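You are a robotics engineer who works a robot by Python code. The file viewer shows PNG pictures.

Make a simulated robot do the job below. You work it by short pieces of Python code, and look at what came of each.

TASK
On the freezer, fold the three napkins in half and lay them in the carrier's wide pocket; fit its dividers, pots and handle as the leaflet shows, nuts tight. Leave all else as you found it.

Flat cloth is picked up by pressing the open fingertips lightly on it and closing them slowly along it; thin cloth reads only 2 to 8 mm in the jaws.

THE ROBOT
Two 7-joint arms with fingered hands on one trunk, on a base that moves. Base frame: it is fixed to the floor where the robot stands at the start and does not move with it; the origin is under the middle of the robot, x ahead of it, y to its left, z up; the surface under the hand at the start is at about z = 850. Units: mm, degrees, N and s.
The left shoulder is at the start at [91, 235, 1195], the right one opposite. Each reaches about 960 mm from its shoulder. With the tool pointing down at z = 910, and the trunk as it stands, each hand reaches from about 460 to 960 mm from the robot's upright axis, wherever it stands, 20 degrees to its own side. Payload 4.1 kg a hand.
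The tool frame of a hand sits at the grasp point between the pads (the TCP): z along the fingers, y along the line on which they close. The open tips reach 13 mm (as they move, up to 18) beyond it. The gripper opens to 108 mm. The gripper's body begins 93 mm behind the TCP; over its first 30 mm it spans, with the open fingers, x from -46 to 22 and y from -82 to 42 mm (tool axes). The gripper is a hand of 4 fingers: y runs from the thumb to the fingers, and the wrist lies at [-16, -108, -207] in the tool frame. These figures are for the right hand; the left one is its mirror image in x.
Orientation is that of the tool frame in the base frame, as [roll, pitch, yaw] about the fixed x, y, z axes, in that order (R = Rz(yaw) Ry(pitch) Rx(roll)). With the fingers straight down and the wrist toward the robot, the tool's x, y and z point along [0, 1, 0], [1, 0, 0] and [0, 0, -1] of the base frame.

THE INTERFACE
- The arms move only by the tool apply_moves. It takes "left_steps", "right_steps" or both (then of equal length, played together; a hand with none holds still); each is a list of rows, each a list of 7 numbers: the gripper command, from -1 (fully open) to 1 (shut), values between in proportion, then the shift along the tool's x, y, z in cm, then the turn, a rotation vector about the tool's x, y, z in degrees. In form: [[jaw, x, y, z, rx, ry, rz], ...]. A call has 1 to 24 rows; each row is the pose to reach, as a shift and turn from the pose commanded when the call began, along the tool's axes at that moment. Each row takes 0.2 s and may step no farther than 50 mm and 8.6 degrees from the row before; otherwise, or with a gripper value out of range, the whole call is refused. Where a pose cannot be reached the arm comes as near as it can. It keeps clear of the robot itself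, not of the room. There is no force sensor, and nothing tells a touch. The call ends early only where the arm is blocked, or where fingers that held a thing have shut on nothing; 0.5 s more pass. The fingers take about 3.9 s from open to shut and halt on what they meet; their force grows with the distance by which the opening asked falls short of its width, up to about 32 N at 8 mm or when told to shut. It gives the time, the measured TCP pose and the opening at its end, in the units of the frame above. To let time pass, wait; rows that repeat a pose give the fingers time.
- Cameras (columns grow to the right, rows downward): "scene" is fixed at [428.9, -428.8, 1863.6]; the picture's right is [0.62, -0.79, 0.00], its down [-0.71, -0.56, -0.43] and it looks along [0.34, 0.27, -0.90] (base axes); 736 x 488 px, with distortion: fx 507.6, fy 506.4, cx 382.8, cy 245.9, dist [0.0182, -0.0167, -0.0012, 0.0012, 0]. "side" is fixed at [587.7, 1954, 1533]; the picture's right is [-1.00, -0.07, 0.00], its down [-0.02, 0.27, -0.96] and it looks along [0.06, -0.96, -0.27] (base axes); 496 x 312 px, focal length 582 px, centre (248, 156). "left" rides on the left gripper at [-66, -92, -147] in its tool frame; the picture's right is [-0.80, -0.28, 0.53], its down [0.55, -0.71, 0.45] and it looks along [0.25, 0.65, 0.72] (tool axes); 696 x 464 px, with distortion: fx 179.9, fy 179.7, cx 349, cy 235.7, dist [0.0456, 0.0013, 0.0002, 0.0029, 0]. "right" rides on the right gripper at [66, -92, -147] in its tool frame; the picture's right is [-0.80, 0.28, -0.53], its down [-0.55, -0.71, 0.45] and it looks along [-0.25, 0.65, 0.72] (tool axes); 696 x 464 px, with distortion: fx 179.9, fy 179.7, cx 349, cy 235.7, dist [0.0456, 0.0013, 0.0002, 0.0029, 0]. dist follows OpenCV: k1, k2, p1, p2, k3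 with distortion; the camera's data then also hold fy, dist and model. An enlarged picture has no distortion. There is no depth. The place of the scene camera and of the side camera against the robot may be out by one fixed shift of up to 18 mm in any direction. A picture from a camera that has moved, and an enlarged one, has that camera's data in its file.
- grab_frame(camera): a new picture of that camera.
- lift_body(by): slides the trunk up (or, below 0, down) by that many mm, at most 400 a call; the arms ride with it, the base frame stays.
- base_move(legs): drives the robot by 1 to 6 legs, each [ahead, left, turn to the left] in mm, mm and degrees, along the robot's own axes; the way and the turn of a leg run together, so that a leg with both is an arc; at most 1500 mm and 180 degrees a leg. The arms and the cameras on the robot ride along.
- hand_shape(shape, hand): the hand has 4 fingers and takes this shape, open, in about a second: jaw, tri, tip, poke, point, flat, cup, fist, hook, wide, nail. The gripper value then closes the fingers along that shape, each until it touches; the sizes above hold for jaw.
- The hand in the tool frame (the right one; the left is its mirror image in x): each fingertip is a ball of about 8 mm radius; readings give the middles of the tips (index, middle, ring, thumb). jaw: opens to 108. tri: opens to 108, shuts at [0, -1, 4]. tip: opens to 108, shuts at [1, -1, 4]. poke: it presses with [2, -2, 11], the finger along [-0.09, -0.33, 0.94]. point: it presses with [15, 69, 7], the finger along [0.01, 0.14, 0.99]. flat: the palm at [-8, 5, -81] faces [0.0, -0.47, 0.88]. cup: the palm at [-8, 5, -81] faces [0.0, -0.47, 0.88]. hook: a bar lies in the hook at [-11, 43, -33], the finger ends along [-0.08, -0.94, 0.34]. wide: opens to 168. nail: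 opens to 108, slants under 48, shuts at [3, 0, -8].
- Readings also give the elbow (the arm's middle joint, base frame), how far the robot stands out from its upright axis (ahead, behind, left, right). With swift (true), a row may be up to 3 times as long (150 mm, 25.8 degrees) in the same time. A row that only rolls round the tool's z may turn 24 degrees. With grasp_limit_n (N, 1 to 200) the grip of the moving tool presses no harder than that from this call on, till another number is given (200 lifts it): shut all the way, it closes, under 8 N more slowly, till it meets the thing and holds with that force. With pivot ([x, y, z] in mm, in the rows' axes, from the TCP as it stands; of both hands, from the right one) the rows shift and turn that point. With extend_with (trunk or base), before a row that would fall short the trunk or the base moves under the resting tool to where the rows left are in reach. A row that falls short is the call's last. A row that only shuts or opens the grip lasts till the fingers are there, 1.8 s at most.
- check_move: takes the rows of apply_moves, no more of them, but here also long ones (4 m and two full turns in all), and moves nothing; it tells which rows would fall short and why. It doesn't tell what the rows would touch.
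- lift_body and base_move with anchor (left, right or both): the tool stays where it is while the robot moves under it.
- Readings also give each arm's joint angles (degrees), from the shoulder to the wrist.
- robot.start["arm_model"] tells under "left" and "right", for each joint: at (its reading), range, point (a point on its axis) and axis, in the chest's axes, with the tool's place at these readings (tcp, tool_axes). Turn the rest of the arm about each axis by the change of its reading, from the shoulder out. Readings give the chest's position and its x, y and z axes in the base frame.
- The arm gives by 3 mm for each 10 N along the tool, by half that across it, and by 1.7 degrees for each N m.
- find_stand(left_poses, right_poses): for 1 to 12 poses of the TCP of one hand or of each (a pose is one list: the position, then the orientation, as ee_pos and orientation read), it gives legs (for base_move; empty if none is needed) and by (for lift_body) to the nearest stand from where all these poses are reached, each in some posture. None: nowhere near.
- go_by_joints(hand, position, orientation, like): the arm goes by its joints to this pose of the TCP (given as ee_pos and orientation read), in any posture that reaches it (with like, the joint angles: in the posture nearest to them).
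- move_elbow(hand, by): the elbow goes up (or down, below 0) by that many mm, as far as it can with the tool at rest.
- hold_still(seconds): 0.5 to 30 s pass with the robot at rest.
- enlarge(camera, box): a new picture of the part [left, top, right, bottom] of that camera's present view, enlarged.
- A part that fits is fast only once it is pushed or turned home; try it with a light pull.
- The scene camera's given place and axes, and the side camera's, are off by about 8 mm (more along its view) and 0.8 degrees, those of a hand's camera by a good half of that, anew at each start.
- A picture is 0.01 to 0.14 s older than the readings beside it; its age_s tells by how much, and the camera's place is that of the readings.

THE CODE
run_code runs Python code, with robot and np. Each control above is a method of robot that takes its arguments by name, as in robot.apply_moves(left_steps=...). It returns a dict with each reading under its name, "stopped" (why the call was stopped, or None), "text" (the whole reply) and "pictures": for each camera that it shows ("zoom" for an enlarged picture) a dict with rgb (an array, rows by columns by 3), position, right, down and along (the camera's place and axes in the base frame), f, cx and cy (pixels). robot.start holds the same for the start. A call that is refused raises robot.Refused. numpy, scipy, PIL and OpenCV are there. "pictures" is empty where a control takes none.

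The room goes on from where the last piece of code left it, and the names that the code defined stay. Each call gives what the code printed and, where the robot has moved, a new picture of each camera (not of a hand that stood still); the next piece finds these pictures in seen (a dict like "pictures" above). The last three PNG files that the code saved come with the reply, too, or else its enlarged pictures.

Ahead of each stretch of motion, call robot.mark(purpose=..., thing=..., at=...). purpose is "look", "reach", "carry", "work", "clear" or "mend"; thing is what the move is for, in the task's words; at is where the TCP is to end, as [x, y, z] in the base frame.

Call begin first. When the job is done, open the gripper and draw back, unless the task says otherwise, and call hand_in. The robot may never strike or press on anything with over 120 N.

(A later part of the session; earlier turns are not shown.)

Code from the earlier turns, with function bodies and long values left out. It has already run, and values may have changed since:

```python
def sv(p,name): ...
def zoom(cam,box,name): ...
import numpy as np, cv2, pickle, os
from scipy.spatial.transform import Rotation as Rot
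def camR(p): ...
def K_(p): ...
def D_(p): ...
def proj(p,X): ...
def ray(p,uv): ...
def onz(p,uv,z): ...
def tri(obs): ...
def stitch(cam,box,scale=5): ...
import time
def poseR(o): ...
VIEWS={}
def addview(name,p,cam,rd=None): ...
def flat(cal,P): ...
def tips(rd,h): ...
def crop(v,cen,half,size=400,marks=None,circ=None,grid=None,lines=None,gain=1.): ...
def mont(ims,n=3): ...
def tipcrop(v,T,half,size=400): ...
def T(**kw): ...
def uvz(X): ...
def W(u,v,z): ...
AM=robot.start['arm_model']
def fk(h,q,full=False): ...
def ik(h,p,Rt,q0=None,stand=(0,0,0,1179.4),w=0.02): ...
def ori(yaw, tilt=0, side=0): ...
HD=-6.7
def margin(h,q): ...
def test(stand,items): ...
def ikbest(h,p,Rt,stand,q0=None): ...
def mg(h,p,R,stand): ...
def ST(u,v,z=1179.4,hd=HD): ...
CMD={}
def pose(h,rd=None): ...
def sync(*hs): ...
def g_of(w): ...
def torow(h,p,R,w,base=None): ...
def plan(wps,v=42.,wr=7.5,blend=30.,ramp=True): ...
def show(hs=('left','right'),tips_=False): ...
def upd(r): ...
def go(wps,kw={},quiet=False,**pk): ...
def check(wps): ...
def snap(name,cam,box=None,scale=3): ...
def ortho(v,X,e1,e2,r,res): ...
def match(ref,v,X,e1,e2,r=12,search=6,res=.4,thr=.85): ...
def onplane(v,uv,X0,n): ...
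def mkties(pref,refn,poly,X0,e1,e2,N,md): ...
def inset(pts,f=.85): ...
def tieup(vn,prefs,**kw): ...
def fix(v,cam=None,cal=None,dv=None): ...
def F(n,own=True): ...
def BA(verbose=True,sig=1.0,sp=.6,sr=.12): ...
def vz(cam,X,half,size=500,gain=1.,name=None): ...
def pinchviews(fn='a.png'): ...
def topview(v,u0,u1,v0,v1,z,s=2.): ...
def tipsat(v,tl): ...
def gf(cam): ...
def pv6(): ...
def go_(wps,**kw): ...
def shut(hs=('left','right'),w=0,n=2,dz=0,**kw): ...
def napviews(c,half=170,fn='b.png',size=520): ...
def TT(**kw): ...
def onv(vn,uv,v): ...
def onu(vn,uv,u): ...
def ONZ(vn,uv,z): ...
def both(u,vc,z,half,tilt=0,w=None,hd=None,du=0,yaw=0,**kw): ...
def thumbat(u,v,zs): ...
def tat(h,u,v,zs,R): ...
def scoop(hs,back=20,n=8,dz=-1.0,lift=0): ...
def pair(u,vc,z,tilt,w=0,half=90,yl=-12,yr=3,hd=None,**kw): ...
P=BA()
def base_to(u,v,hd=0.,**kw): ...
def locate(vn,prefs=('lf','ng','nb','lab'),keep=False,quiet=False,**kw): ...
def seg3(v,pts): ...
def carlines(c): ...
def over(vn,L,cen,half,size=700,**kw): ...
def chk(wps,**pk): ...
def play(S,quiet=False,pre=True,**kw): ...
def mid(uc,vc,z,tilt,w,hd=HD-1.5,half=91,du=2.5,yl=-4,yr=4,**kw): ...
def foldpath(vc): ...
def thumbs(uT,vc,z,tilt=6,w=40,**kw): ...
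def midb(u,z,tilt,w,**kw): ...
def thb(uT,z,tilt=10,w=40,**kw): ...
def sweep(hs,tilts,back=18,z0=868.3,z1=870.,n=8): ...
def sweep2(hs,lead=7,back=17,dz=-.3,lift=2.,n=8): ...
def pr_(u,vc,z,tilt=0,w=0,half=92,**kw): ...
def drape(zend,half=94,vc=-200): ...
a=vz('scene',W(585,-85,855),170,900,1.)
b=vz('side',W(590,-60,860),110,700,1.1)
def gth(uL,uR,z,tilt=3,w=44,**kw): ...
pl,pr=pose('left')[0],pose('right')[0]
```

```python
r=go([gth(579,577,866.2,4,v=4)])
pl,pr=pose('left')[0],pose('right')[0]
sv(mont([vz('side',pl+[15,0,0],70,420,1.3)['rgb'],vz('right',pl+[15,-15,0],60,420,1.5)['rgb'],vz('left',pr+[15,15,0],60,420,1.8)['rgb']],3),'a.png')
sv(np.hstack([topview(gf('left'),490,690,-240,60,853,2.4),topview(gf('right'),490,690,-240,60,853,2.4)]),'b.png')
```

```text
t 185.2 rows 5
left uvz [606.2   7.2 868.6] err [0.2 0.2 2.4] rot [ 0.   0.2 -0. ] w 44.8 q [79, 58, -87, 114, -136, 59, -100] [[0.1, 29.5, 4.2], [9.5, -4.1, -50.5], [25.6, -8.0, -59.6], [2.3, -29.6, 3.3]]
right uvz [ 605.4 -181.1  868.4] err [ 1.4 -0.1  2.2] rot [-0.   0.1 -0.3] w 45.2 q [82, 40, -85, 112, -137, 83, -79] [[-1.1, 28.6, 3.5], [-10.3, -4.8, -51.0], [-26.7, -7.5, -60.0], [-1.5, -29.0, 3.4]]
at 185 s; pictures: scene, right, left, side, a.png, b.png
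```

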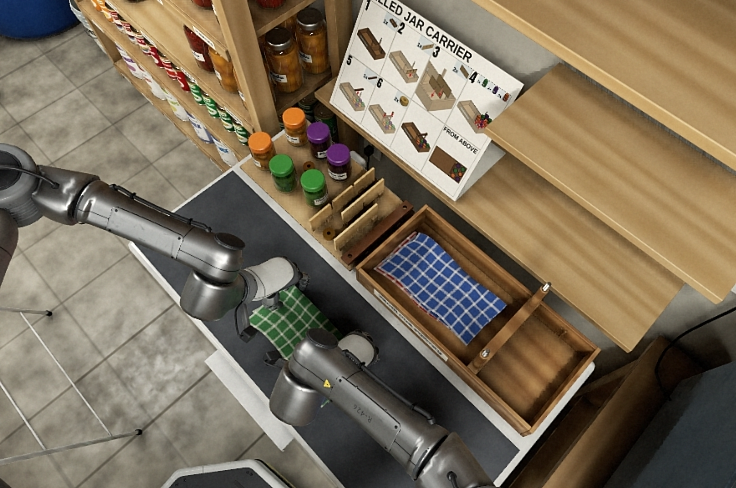

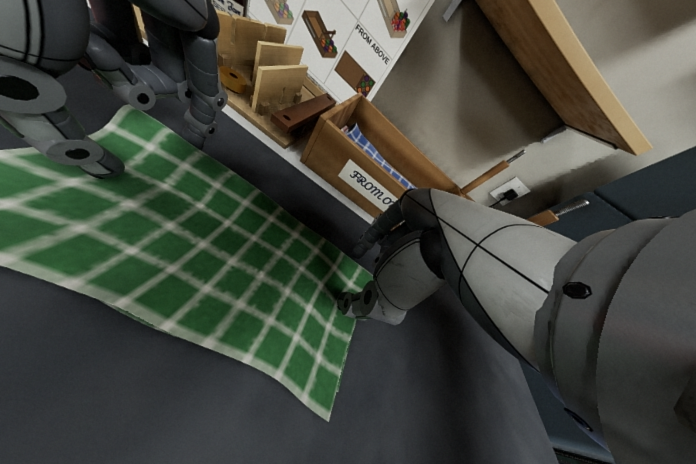

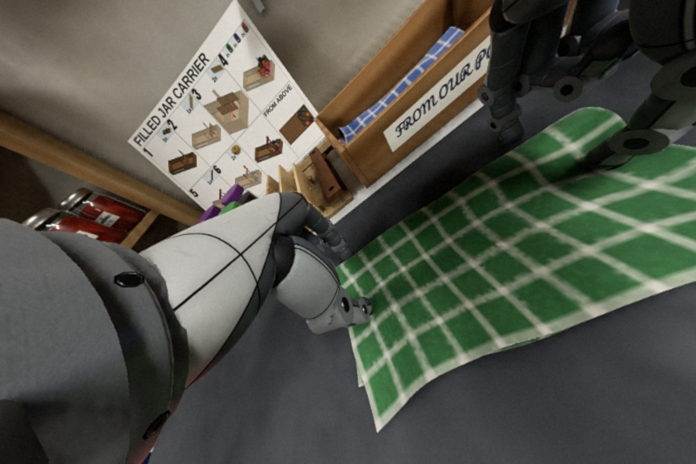

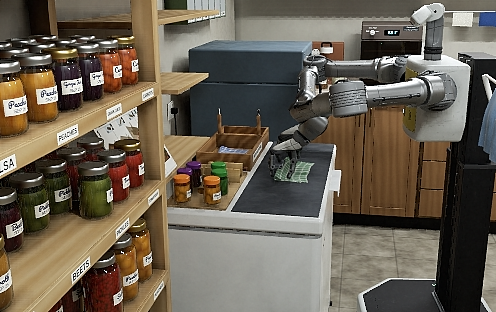

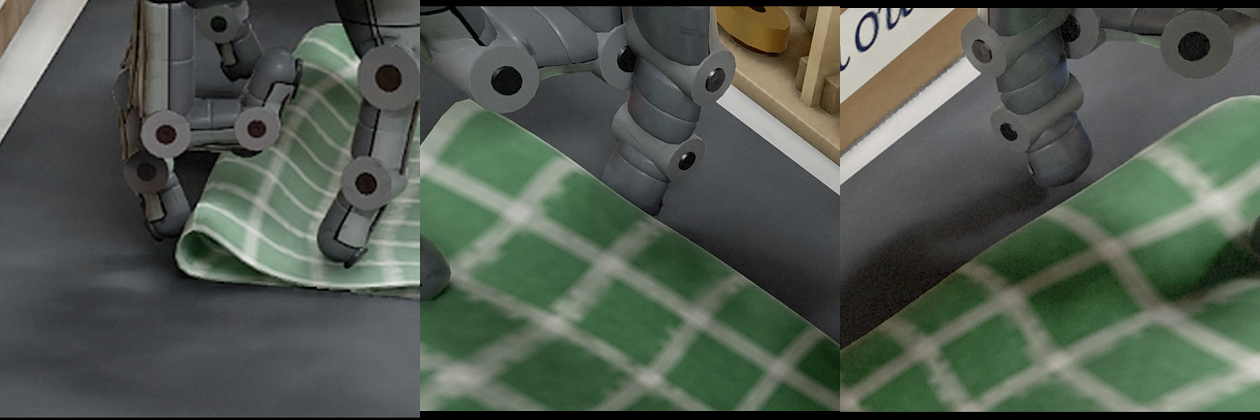

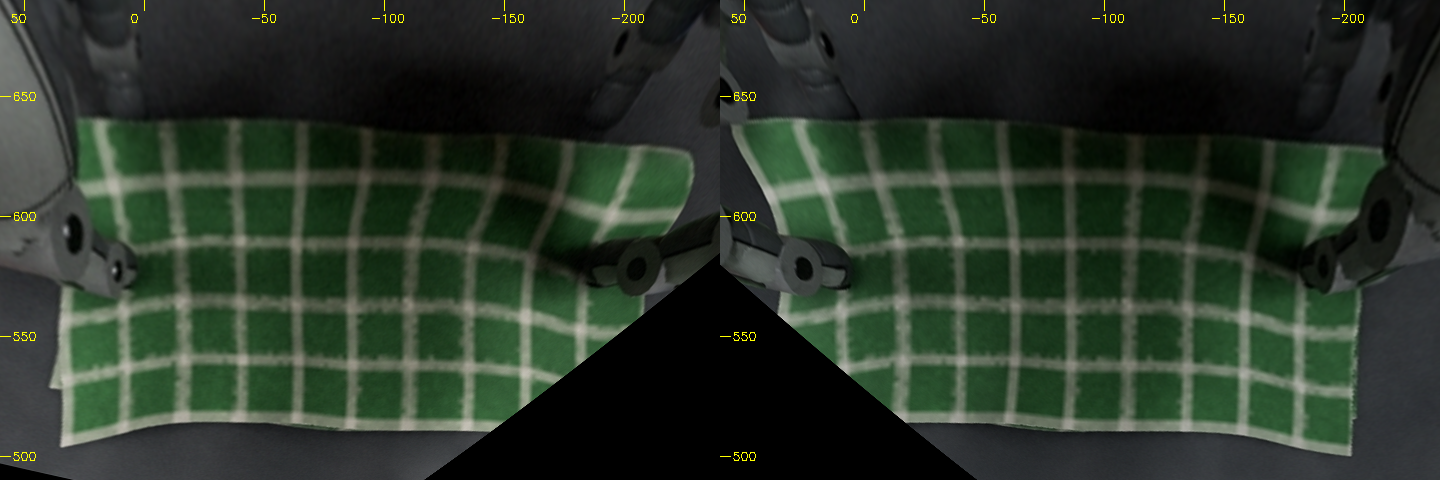

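```python
r=go([gth(583,579,878,3,v=6,b=4),gth(600,592,881,2,v=8,b=4),gth(599,591,867.2,1.5,v=6)],quiet=True)
sweep2(['left','right'],lead=3,back=19,dz=-.3)
pl,pr=pose('left')[0],pose('right')[0]
sv(mont([vz('side',pl,60,420,1.3)['rgb'],vz('right',pl+[0,-15,0],60,420,1.5)['rgb'],vz('left',pr+[0,15,0],60,420,1.8)['rgb']],3),'a.png')
sv(np.hstack([topview(gf('left'),490,690,-240,60,853,2.4),topview(gf('right'),490,690,-240,60,853,2.4)]),'b.png')
```

```text
t 190.4 rows 11
left uvz [603.8   7.6 869.8] err [-0.2 -0.5  0.9] rot [-0.1 -0.1  0.1] w 0.0 q [80, 58, -87, 112, -132, 59, -102] [[-0.8, 7.3, 5.0], [9.5, -4.1, -50.5], [25.6, -8.0, -59.6], [-0.9, -10.6, 5.3]]
right uvz [ 594.9 -181.3  870. ] err [-1.1  0.1  1.1] rot [ 0.2 -0.3 -0. ] w 0.0 q [82, 41, -84, 112, -135, 83, -79] [[0.8, 6.4, 5.9], [-9.4, -3.6, -53.3], [-26.7, -7.4, -61.6], [1.3, -6.5, 4.0]]
at 191 s; pictures: scene, right, left, side, a.png, b.png
```

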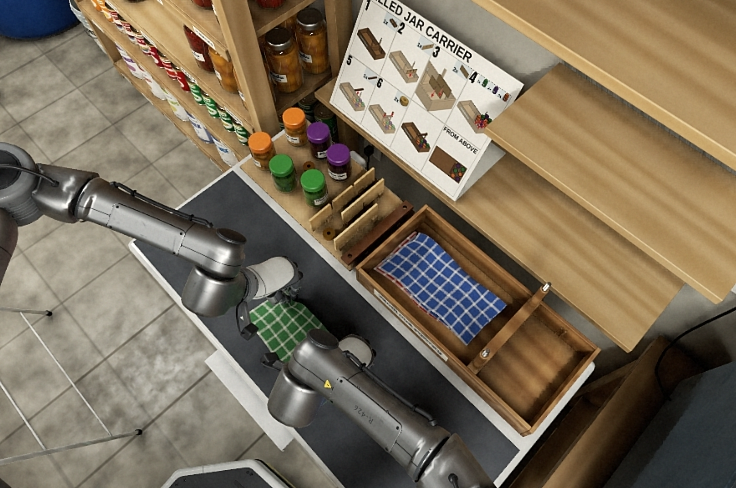

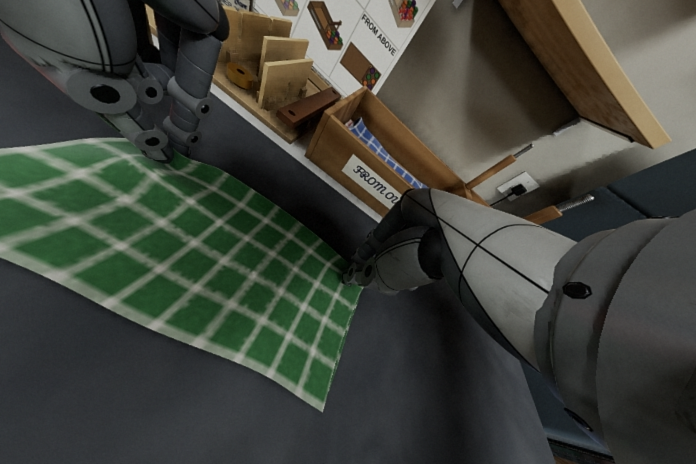

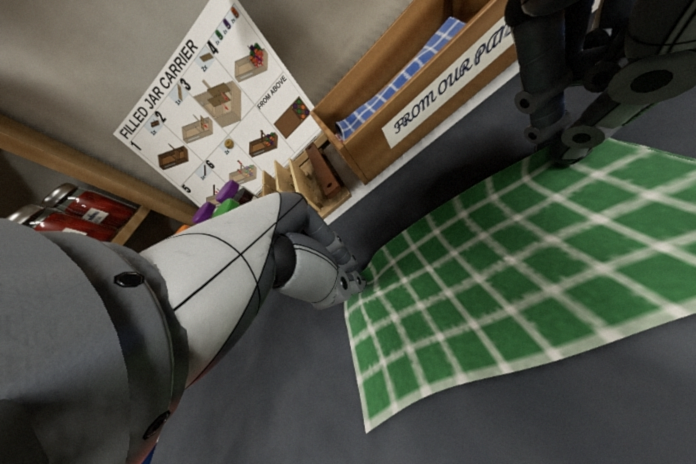

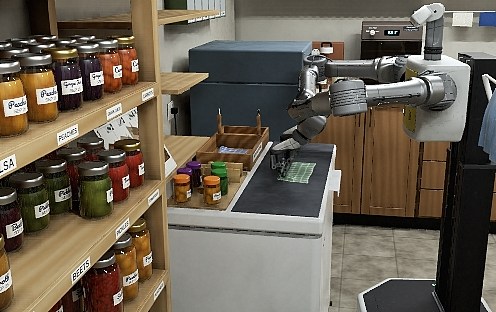

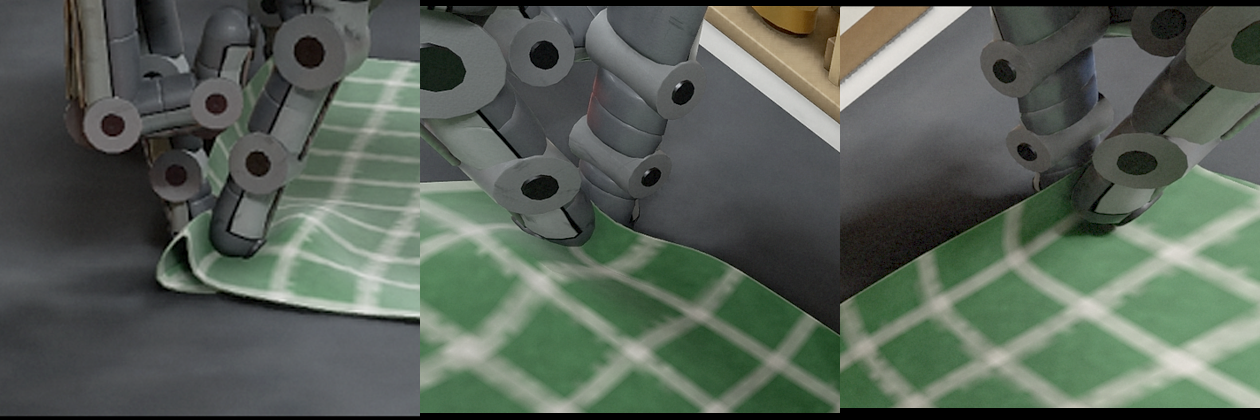

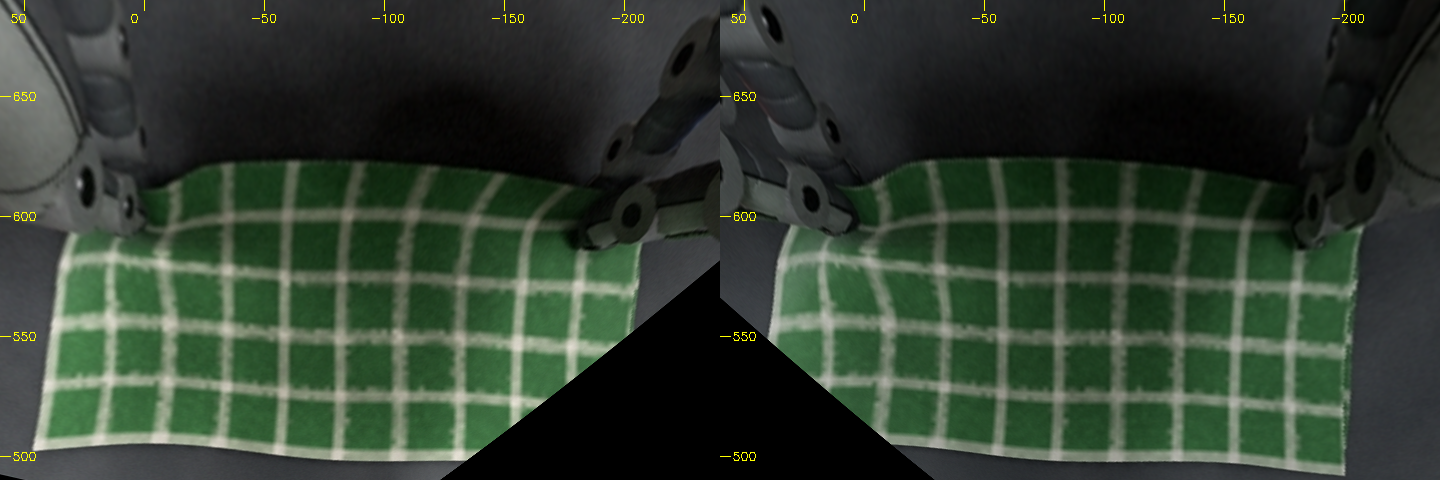

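```python
robot.mark(purpose='carry',thing='green napkin',at=W(880,-105,889).tolist())
r=go([dict(left=(W(600,7,905),CMD['left'][1],0),right=(W(594,-182,905),CMD['right'][1],0),v=14,b=15),pr_(600,-100,1000,half=96,v=28),pr_(650,-185,1014,half=96,v=30),pr_(700,-200,1012,half=96,v=26)])
c=W(705,-200,950)
sv(np.hstack([vz('left',c,170,520,1.3)['rgb'],vz('right',c,170,520,1.3)['rgb'],vz('side',W(705,-110,940),110,520,1.2)['rgb']]),'a.png')
```

```text
t 194.8 rows 13
left uvz [ 699.9 -103.7 1011.8] err [-0.1  0.3 -0.2] rot [-0.1  0.   0.1] w 0.0 q [95, 43, -82, 89, -111, 65, -117] [[-1.8, 5.1, 5.4], [9.6, -2.2, -62.9], [26.5, -3.9, -71.0], [-1.7, -6.5, 2.5]]
right uvz [ 699.3 -295.9 1013.4] err [-0.7  0.1  1.4] rot [ 0.1 -0.1 -0. ] w 0.0 q [88, 62, -76, 103, -115, 74, -108] [[1.6, 7.9, 7.0], [-10.2, -1.7, -63.5], [-27.6, -4.0, -70.5], [1.5, -4.1, 4.1]]
at 195 s; pictures: scene, right, left, side, a.png
```

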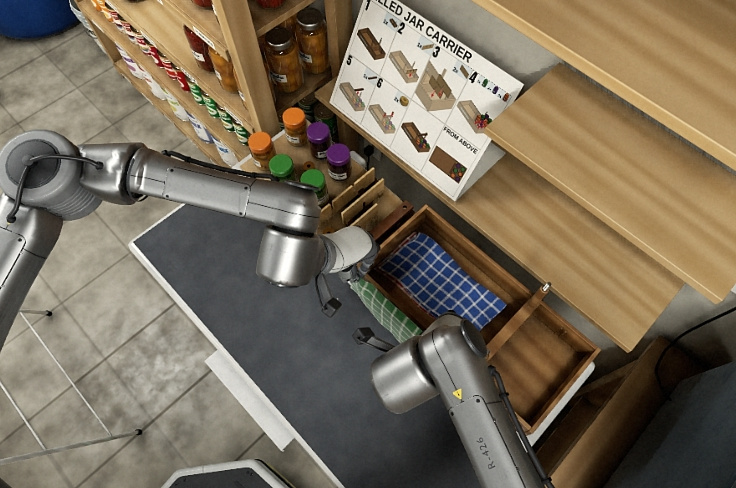

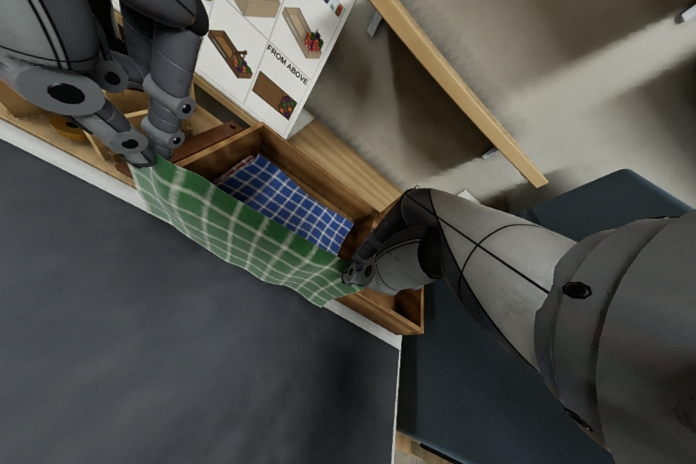

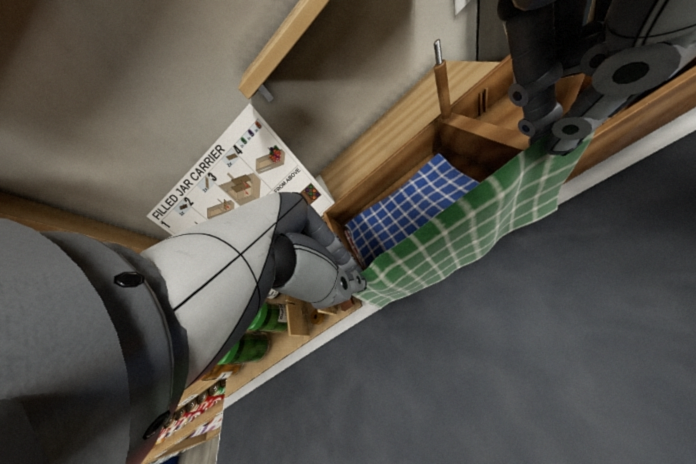

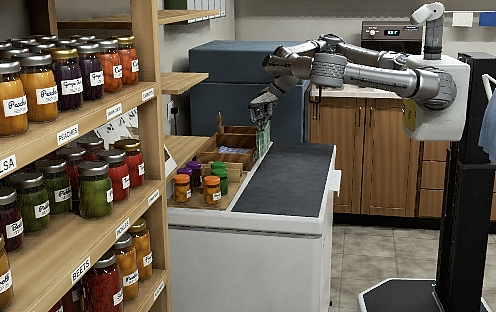

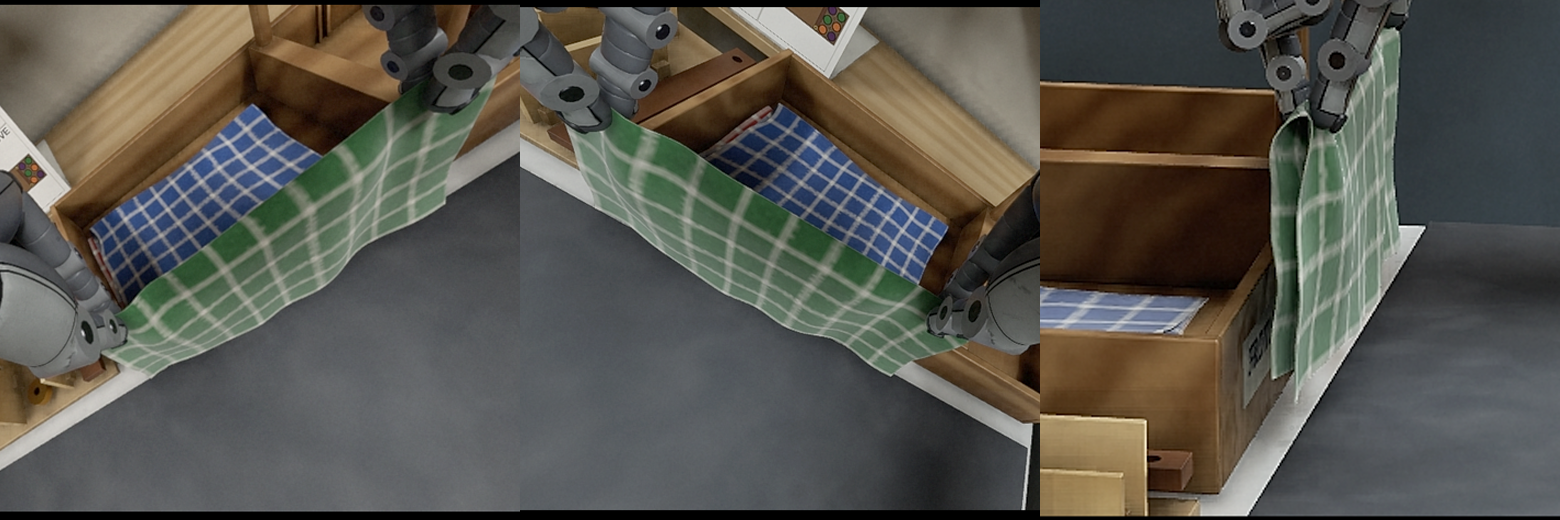

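```python
r=go(drape(889,half=95,vc=-201))
sv(np.hstack([topview(gf('left'),730,940,-360,-60,866,2.4),topview(gf('right'),730,940,-360,-60,866,2.4)]),'a.png')
```

```text
t 199.8 rows 16
left uvz [ 881.  -105.5  889.9] err [0.  0.5 0.9] rot [-0.1  0.   0.1] w 0.0 q [84, 16, -78, 28, -103, 48, -156] [[-1.8, 5.1, 5.4], [9.6, -2.2, -62.9], [26.5, -3.9, -71.0], [-1.7, -6.5, 2.5]]
right uvz [ 880.5 -295.9  890.5] err [-0.5  0.1  1.5] rot [ 0.1 -0.1 -0. ] w 0.0 q [78, 42, -77, 56, -114, 53, -134] [[1.6, 7.9, 7.0], [-10.2, -1.7, -63.5], [-27.6, -4.0, -70.5], [1.5, -4.1, 4.1]]
at 200 s; pictures: scene, right, left, side, a.png
```

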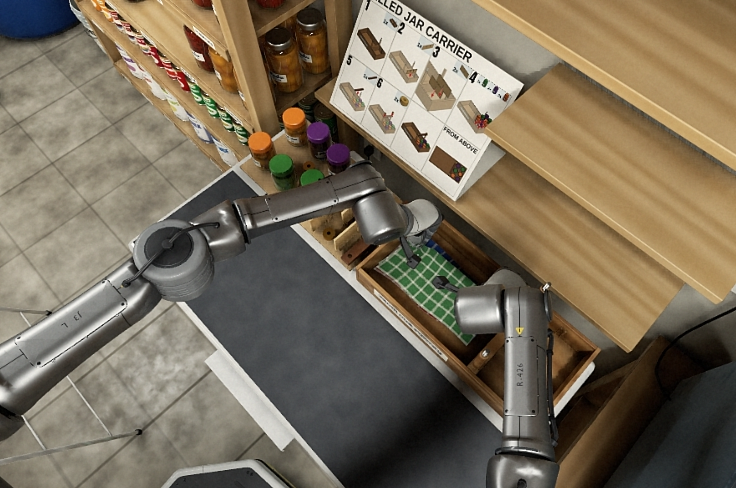

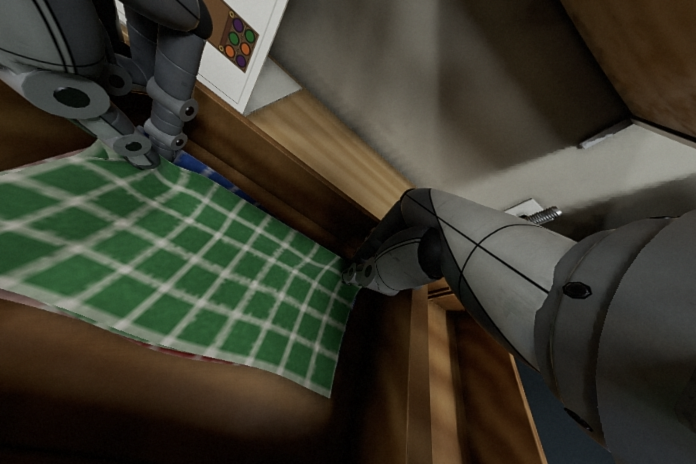

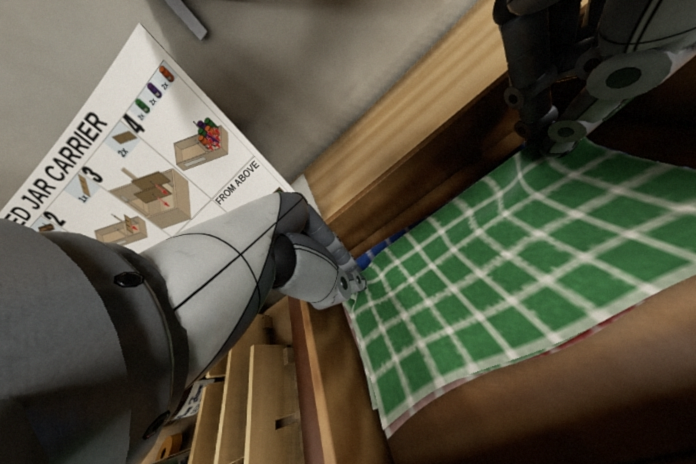

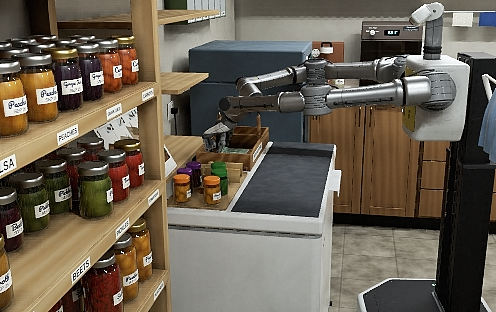

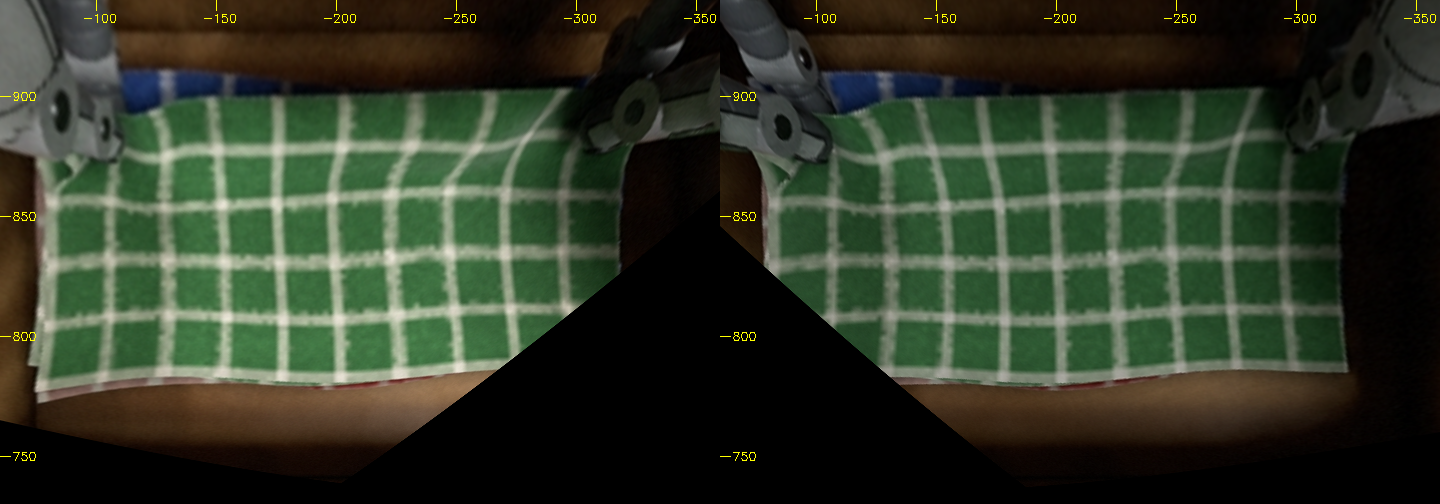

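```python
robot.mark(purpose='clear',thing='green napkin',at=W(830,-100,990).tolist())
shut(w=26,n=1,quiet=True)
r=go([pr_(881,-201,912,0,30,half=95,v=14,b=10),pr_(835,-195,990,0,36,half=98,v=30)])
sv(np.hstack([vz('side',W(850,-200,880),110,560,1.3)['rgb'],vz('left',W(840,-200,865),150,560,1.4)['rgb'],vz('right',W(840,-200,865),150,560,1.4)['rgb']]),'a.png')
```

```text
t 203.5 rows 6
left uvz [833.6 -96.6 991.2] err [-1.4  0.4  1.2] rot [-0.1  0.  -0. ] w 38.0 q [91, 30, -80, 54, -104, 57, -142] [[-0.1, 24.8, 4.5], [9.3, -4.1, -51.4], [27.1, -7.3, -59.5], [1.5, -26.2, 2.8]]
right uvz [ 833.5 -292.9  991.5] err [-1.5  0.1  1.5] rot [-0.  -0.1  0. ] w 36.5 q [86, 50, -76, 72, -112, 64, -127] [[-0.5, 24.7, 3.6], [-8.9, -3.6, -51.5], [-27.4, -8.1, -59.8], [-2.5, -26.4, 3.2]]
at 204 s; pictures: scene, right, left, side, a.png
```

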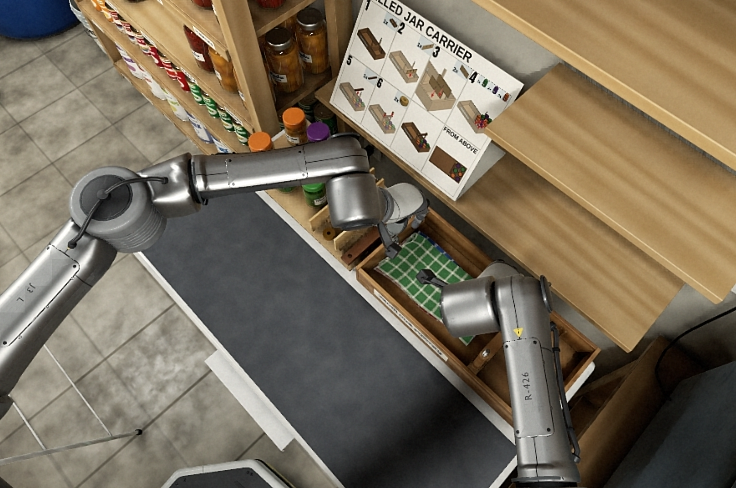

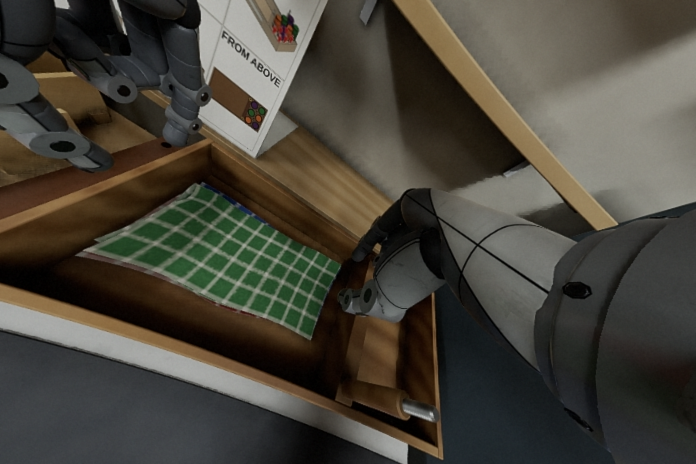

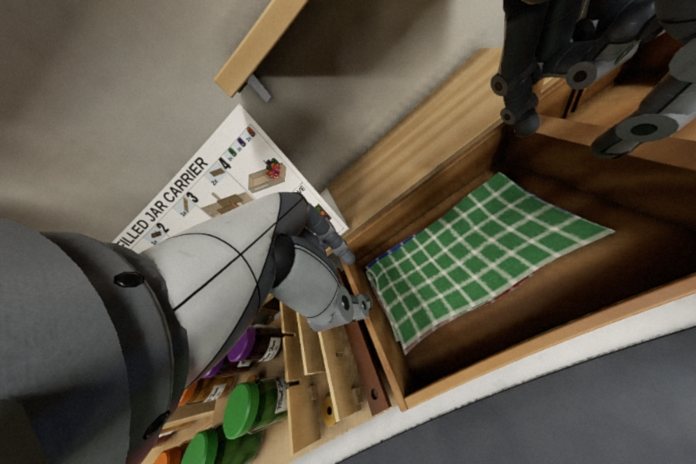

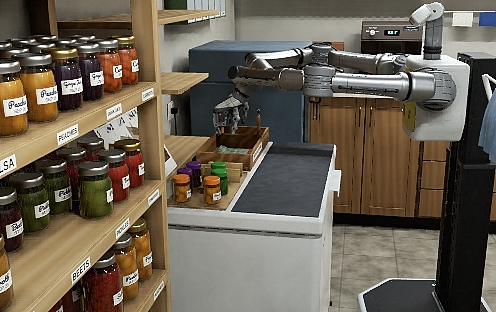

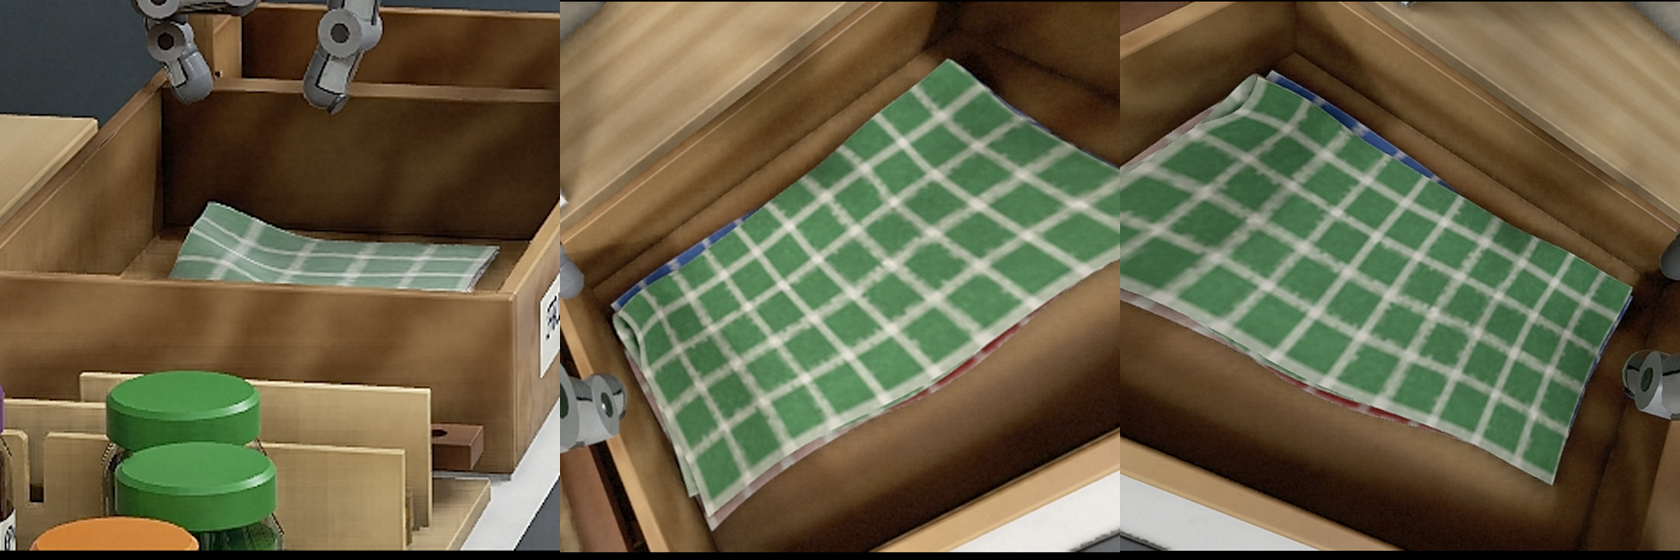

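```python
snap('l4','left',[200,100,560,464],4); snap('r4','right',[150,0,520,464],3)
locate('l4',('lf','lab'),keep=True); locate('r4',('lf','lab'),keep=True)
def T3(**kw):
    X,e=T(**kw); return uvz(X),[float(a) for a in e]
for n,a in dict(Ln=T3(sc0=(859,571),r0=(945,638),l0=(497,627)),Lf=T3(sc0=(1120,360),r0=(1178,538),l0=(411,504)),
 An=T3(sc0=(991,541),r0=(1093,646),l0=(519,547)),Af=T3(sc0=(1160,402),r0=(1219,579),l0=(456,476)),
 Bn=T3(sc0=(959,654),r0=(1076,738),l0=(611,541)),Bf=T3(sc0=(1135,504),r0=(1218,648),l0=(528,468)),
 nut2=T3(sc0=(855,351),sd0=(305,952)),
 o1=T3(sc0=(654,248),r0=(610,199),l0=(185,752),sd0=(370,887)),o2=T3(sc0=(794,146),r0=(822,208),l0=(171,676),sd0=(189,877)),
 g1=T3(sc0=(741,342),r0=(764,344),l0=(277,686),sd0=(417,841)),g2=T3(sc0=(871,403),r0=(954,463),l0=(369,595),sd0=(411,800)),
 p1=T3(sc0=(892,207),r0=(953,316),l0=(242,612),sd0=(206,836)),p2=T3(sc0=(976,297),r0=(1057,420),l0=(327,549),sd0=(260,798))).items(): print(n,*a)
for n in('nut1','hN','hF','boltN','boltF'): print(n,uvz(P[n]))
sv(VIEWS['l4']['rgb'][600:1400,0:900],'a.png')
```

```text
l4 only 2
r4 5 shift uvz [0.8 0.4 0.6] rot [-0.02, -0.06, -0.0] res 0.06
Ln [742.1  92.  906.2] [0.7, 1.1, 0.5]
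Lf [932.8  90.7 904.5] [1.0, 1.3, 1.1]
An [803.   55.6 904.7] [2.1, 0.6, 2.3]
Af [929.2  55.1 903.4] [1.6, 0.7, 2.1]
Bn [745.1  19.  907.8] [1.3, 2.2, 1.1]
Bf [873.9  19.  903.9] [1.4, 0.5, 1.3]
nut2 [848.1 219.  870.8] [1.3, 1.3]
o1 [787.2 304.3 938.8] [0.9, 1.2, 3.6, 2.3]
o2 [887.6 305.1 939.3] [0.9, 1.1, 3.3, 1.8]
g1 [780.8 223.7 939.8] [0.5, 1.2, 1.8, 2.2]
g2 [803.6 146.3 939.5] [1.2, 1.2, 1.7, 1.4]
p1 [898.5 234.  938.8] [0.9, 1.0, 2.9, 3.0]
p2 [889.7 157.3 939.3] [0.8, 1.4, 1.9, 1.9]
nut1 [760.   55.2 869.7]
hN [752.4 -19.6 877.5]
hF [922.4 -19.9 878. ]
boltN [ 751.3 -362.1 1027.8]
boltF [ 921.5 -362.1 1026.9]
at 204 s; pictures: a.png
```

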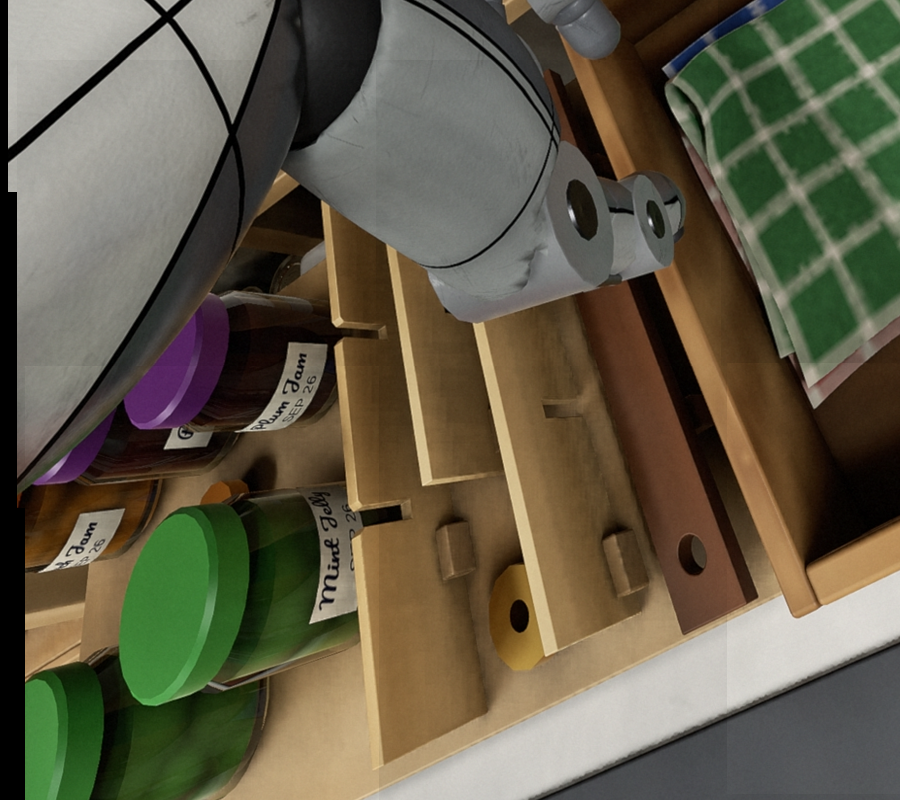

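```python
def plate(u0,u1,vc,z0,z1,t,slots=(),sw=6,sz=None,dv=0):
    vv=lambda u:vc+dv*(u-(u0+u1)/2)/(u1-u0)
    L=[[(u0,vv(u0)+t/2,z1),(u1,vv(u1)+t/2,z1),(u1,vv(u1)-t/2,z1),(u0,vv(u0)-t/2,z1),(u0,vv(u0)+t/2,z1)],
       [(u0,vv(u0)+t/2,z1),(u0,vv(u0)+t/2,z0),(u0,vv(u0)-t/2,z0),(u0,vv(u0)-t/2,z1)],[(u0,vv(u0)-t/2,z0),(u1,vv(u1)-t/2,z0),(u1,vv(u1)-t/2,z1)]]
    for s in slots: L.append([(s-sw/2,vv(s)-t/2,sz[0]),(s-sw/2,vv(s)-t/2,sz[1]),(s+sw/2,vv(s)-t/2,sz[1]),(s+sw/2,vv(s)-t/2,sz[0])])
    return L
DL=dict(u0=741.5,u1=933.5,vc=91.3,z0=855,z1=905,t=4,slots=(805.5,869.5),sz=(905,880))
DA=dict(u0=802.5,u1=929.5,vc=55.3,z0=855,z1=905,t=4,slots=(866,),sz=(855,880))
DB=dict(u0=745.5,u1=872.5,vc=19,z0=855,z1=905,t=4,slots=(809,),sz=(855,880))
L=plate(**DL)+plate(**DA)+plate(**DB)
sv(np.hstack([over('sc0',L,(835,55,885),105,1000,gain=1.2),over('l4',L,(810,55,885),125,1000,gain=1.2)]),'a.png')
```

```text
at 204 s; pictures: a.png
```

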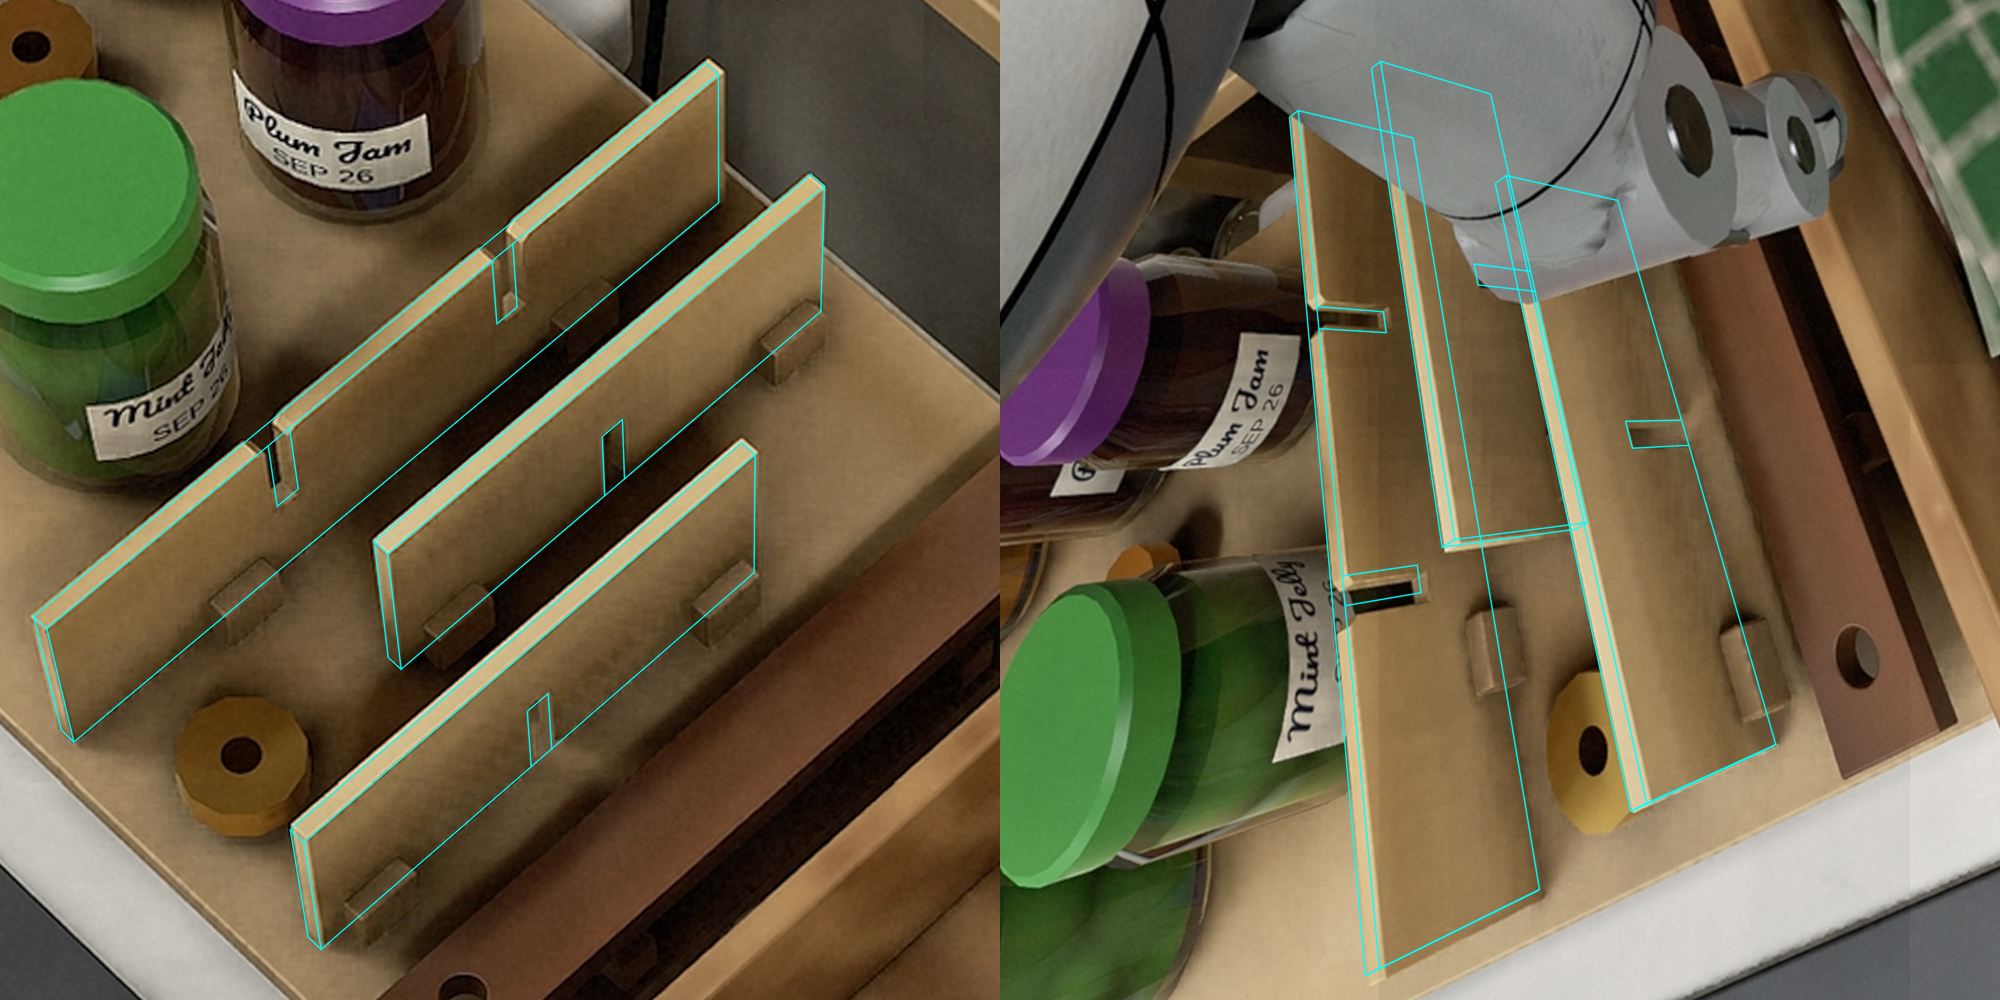

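```python
DL.update(u0=740.5,u1=934.5,slots=(804,871)); DA.update(u0=802,u1=930); DB.update(u0=745,u1=873)
def PO(u,v,z,yaw,tilt=0): return W(u,v,z),ori(HD+yaw,tilt)
TP=[('Lpick',PO(837,91,900,90)),('Lhi',PO(838,-362,1090,90)),('Lplace',PO(838,-437,900,90)),('Splace',PO(871,-467,901,0)),
 ('o2',PO(888,305,938,35)),('cellFR',PO(903,-470,939,-45)),('cellFR+',PO(903,-470,939,45)),('cellNL-',PO(772,-405,939,-45)),('cellNL+',PO(772,-405,939,45)),('nutF-',PO(921,-362,1030,-50)),('nutF+',PO(921,-362,1030,90)),('nutN-',PO(751,-362,1030,-50)),('nutN+',PO(751,-362,1030,90))]
print([a for a,_ in TP])
def ikm(h,p,R,s):
    best=None
    for q0 in([70,50,-70,80,-115,65,-125.],[60,40,-60,70,-150,60,-60.],[80,50,-80,60,-70,70,-160.]):
        q,e=ikbest(h,p,R,s,q0); m=round(margin(h,q)) if e<1.5 else -round(e)
        if best is None or m>best[0]: best=(m,q)
        if m>15: break
    return best
t=time.time()
for hd,vb in((0,60),(0,140),(15,0),(15,80),(30,-40),(30,40),(30,120)):
    s=ST(85,vb,1179,HD+hd); print(hd,vb,[ikm('right',*p,s)[0] for _,p in TP])
print(time.time()-t)
```

```text
['Lpick', 'Lhi', 'Lplace', 'Splace', 'o2', 'cellFR', 'cellFR+', 'cellNL-', 'cellNL+', 'nutF-', 'nutF+', 'nutN-', 'nutN+']
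0 60 [4, -18, -36, -28, -31, 34, -30, 42, -18, 38, -60, 35, -28]
0 140 [3, -41, -61, -50, -15, 12, -56, 46, -11, 29, -80, 36, -9]
15 0 [1, -21, 1, -7, -9, 49, 1, 43, -73, 35, -22, 34, -15]
15 80 [1, -7, -23, -30, 8, 43, -17, 48, -93, 39, -42, 36, -4]
30 -40 [1, 1, -11, 1, 16, 46, -27, 34, 12, 35, -3, 32, 2]
30 40 [-3, -3, 1, -23, 23, 44, -46, 29, 16, 42, -18, 24, 7]
30 120 [-14, -26, -31, -47, 25, 34, -27, 26, 12, 44, -74, 19, 8]
19.989945888519287
at 204 s; pictures: none, as the robot has not moved
```

```python
def fkfast(h):
    m=AM[h]; A=np.array(m['axis'],float); A/=np.linalg.norm(A,axis=1)[:,None]; Pp=np.array(m['point'],float); at=np.array(m['at']); tcp=np.array(m['tcp']); TA=np.array(m['tool_axes']).T
    Ks=[np.array([[0,-a[2],a[1]],[a[2],0,-a[0]],[-a[1],a[0],0]]) for a in A]; K2=[k_@k_ for k_ in Ks]
    def f(q):
        R=np.eye(3); t=np.zeros(3); pts=np.zeros((7,3)); ax=np.zeros((7,3)); d=np.radians(q-at)
        for i in range(7):
            pts[i]=R@Pp[i]+t; ax[i]=R@A[i]; Ri=np.eye(3)+np.sin(d[i])*Ks[i]+(1-np.cos(d[i]))*K2[i]; t=R@(Pp[i]-Ri@Pp[i])+t; R=R@Ri
        return R@tcp+t,R@TA,pts,ax
    return f
FK={h:fkfast(h) for h in AM}
def ik2(h,p,Rt,stand,q0,mt=30,it=60):
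    Rb=Rot.from_euler('z',stand[2],degrees=True).as_matrix()
    pc=Rb.T@(np.array(p)-[stand[0],stand[1],stand[3]])-[4.6,0,0]; Rc=Rb.T@Rt
    rg=np.array(AM[h]['range']); mid=rg.mean(1); hw=(rg[:,1]-rg[:,0])/2; q=np.array(q0,float)
    for i in range(it):
        a,b,pts,ax=FK[h](q); E=Rc@b.T; w=np.array([E[2,1]-E[1,2],E[0,2]-E[2,0],E[1,0]-E[0,1]])/2; s=np.linalg.norm(w); ang=np.arctan2(s,(np.trace(E)-1)/2); w=w/(s+1e-12)*ang
        e=np.r_[pc-a,np.degrees(w)*3]; J=np.vstack([np.radians(np.cross(ax,a-pts)).T,3*ax.T])
        m=hw-abs(q-mid); pen=np.maximum(0,mt-m); wt=np.where(pen>0,.012*pen+.02,0)
        Hh=J.T@J+np.diag(wt**2+.02); g=J.T@e+wt**2*(-np.sign(q-mid)*pen)*.5
        dq=np.linalg.solve(Hh,g); dq*=min(1,12/(abs(dq).max()+1e-9)); q=np.clip(q+dq,rg[:,0]+1,rg[:,1]-1)
        if abs(dq).max()<.02: break
    return q,np.linalg.norm(e)
QN=[75,50,-70,80,-115,65,-125.]; QF=[75,50,-70,80,65,-65,55.]
def mm(h,p,R,s,q0):
    q,e=ik2(h,p,R,s,q0); return round(margin(h,q)) if e<2 else -round(e)
def TPs(y): return [PO(837,91,900,y),PO(838,-362,1090,y),PO(838,-437,900,y),PO(836,-362,1015,y),PO(871,-467,901,0),PO(888,305,938,20),PO(903,-470,939,-45),PO(903,-470,939,45),PO(772,-405,939,-45),PO(772,-405,939,45)]
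def yawrange(h,u,v,z,s,q0,y0=-20):
    out=[]
    for sg in(-1,1):
        q=q0; y=y0; last=None
        while abs(y-y0)<250:
            q,e=ik2(h,*PO(u,v,z,y),s,q,mt=15)
            if e>2 or margin(h,q)<2: break
            last=y; y+=sg*10
        out.append(last)
    return out
t=time.time()
for hd,vb in((6.7,-100),(6.7,0),(6.7,80),(20,-40),(20,40),(35,-40),(35,40)):
    s=ST(85,vb,1179,HD+hd)
    print(hd,vb,'N-90',[mm('right',*p,s,QN) for p in TPs(-90)],'F+90',[mm('right',*p,s,QF) for p in TPs(90)],'nuts',[yawrange('right',u,-362,1030,s,q) for q in(QN,QF) for u in(751,921)])
print(time.time()-t)
```

```text
6.7 -100 N-90 [-62, 21, 26, 25, 17, -89, 42, -220, 29, -114] F+90 [30, 27, 32, 31, 53, -84, 36, 57, 27, 38] nuts [[-260, 20], [-90, 10], [-130, 210], [-100, 70]]
6.7 0 N-90 [-24, 23, 26, 26, -17, -33, 46, -284, 39, -164] F+90 [49, 23, -3, 25, 62, -26, 45, 34, 32, 48] nuts [[-260, 10], [-90, 0], [-140, 200], [-100, 60]]
6.7 80 N-90 [13, 25, 28, 26, -74, 13, 40, -341, 46, -210] F+90 [51, -7, -30, 13, 68, 28, 52, -26, 37, 46] nuts [[-170, 0], [-90, -10], [-150, 180], [-100, 40]]
20 -40 N-90 [-3, 19, 26, 24, 5, -9, 50, -245, 41, -145] F+90 [59, 26, 33, 32, 49, 26, 46, 43, 22, 37] nuts [[-260, 10], [-120, 0], [-120, 210], [-130, 90]]
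20 40 N-90 [21, 21, 28, 25, -44, 31, 51, -301, 43, -187] F+90 [58, 21, 18, 25, 50, 46, 54, 36, 27, 28] nuts [[-260, 0], [-120, -10], [-130, 200], [-120, 70]]
35 -40 N-90 [20, 11, 32, 20, -29, 40, 39, -247, 27, -171] F+90 [51, 19, 26, 15, 32, 48, 37, 25, 17, 21] nuts [[-260, 10], [-140, 0], [-110, 210], [-150, 100]]
35 40 N-90 [24, 11, 41, 21, -81, 44, 38, -337, 22, -217] F+90 [47, 18, 21, 16, 32, 47, 36, 27, 21, 19] nuts [[-130, 0], [-130, -10], [-130, 200], [-140, 80]]
6.405244827270508
at 204 s; pictures: none, as the robot has not moved
```

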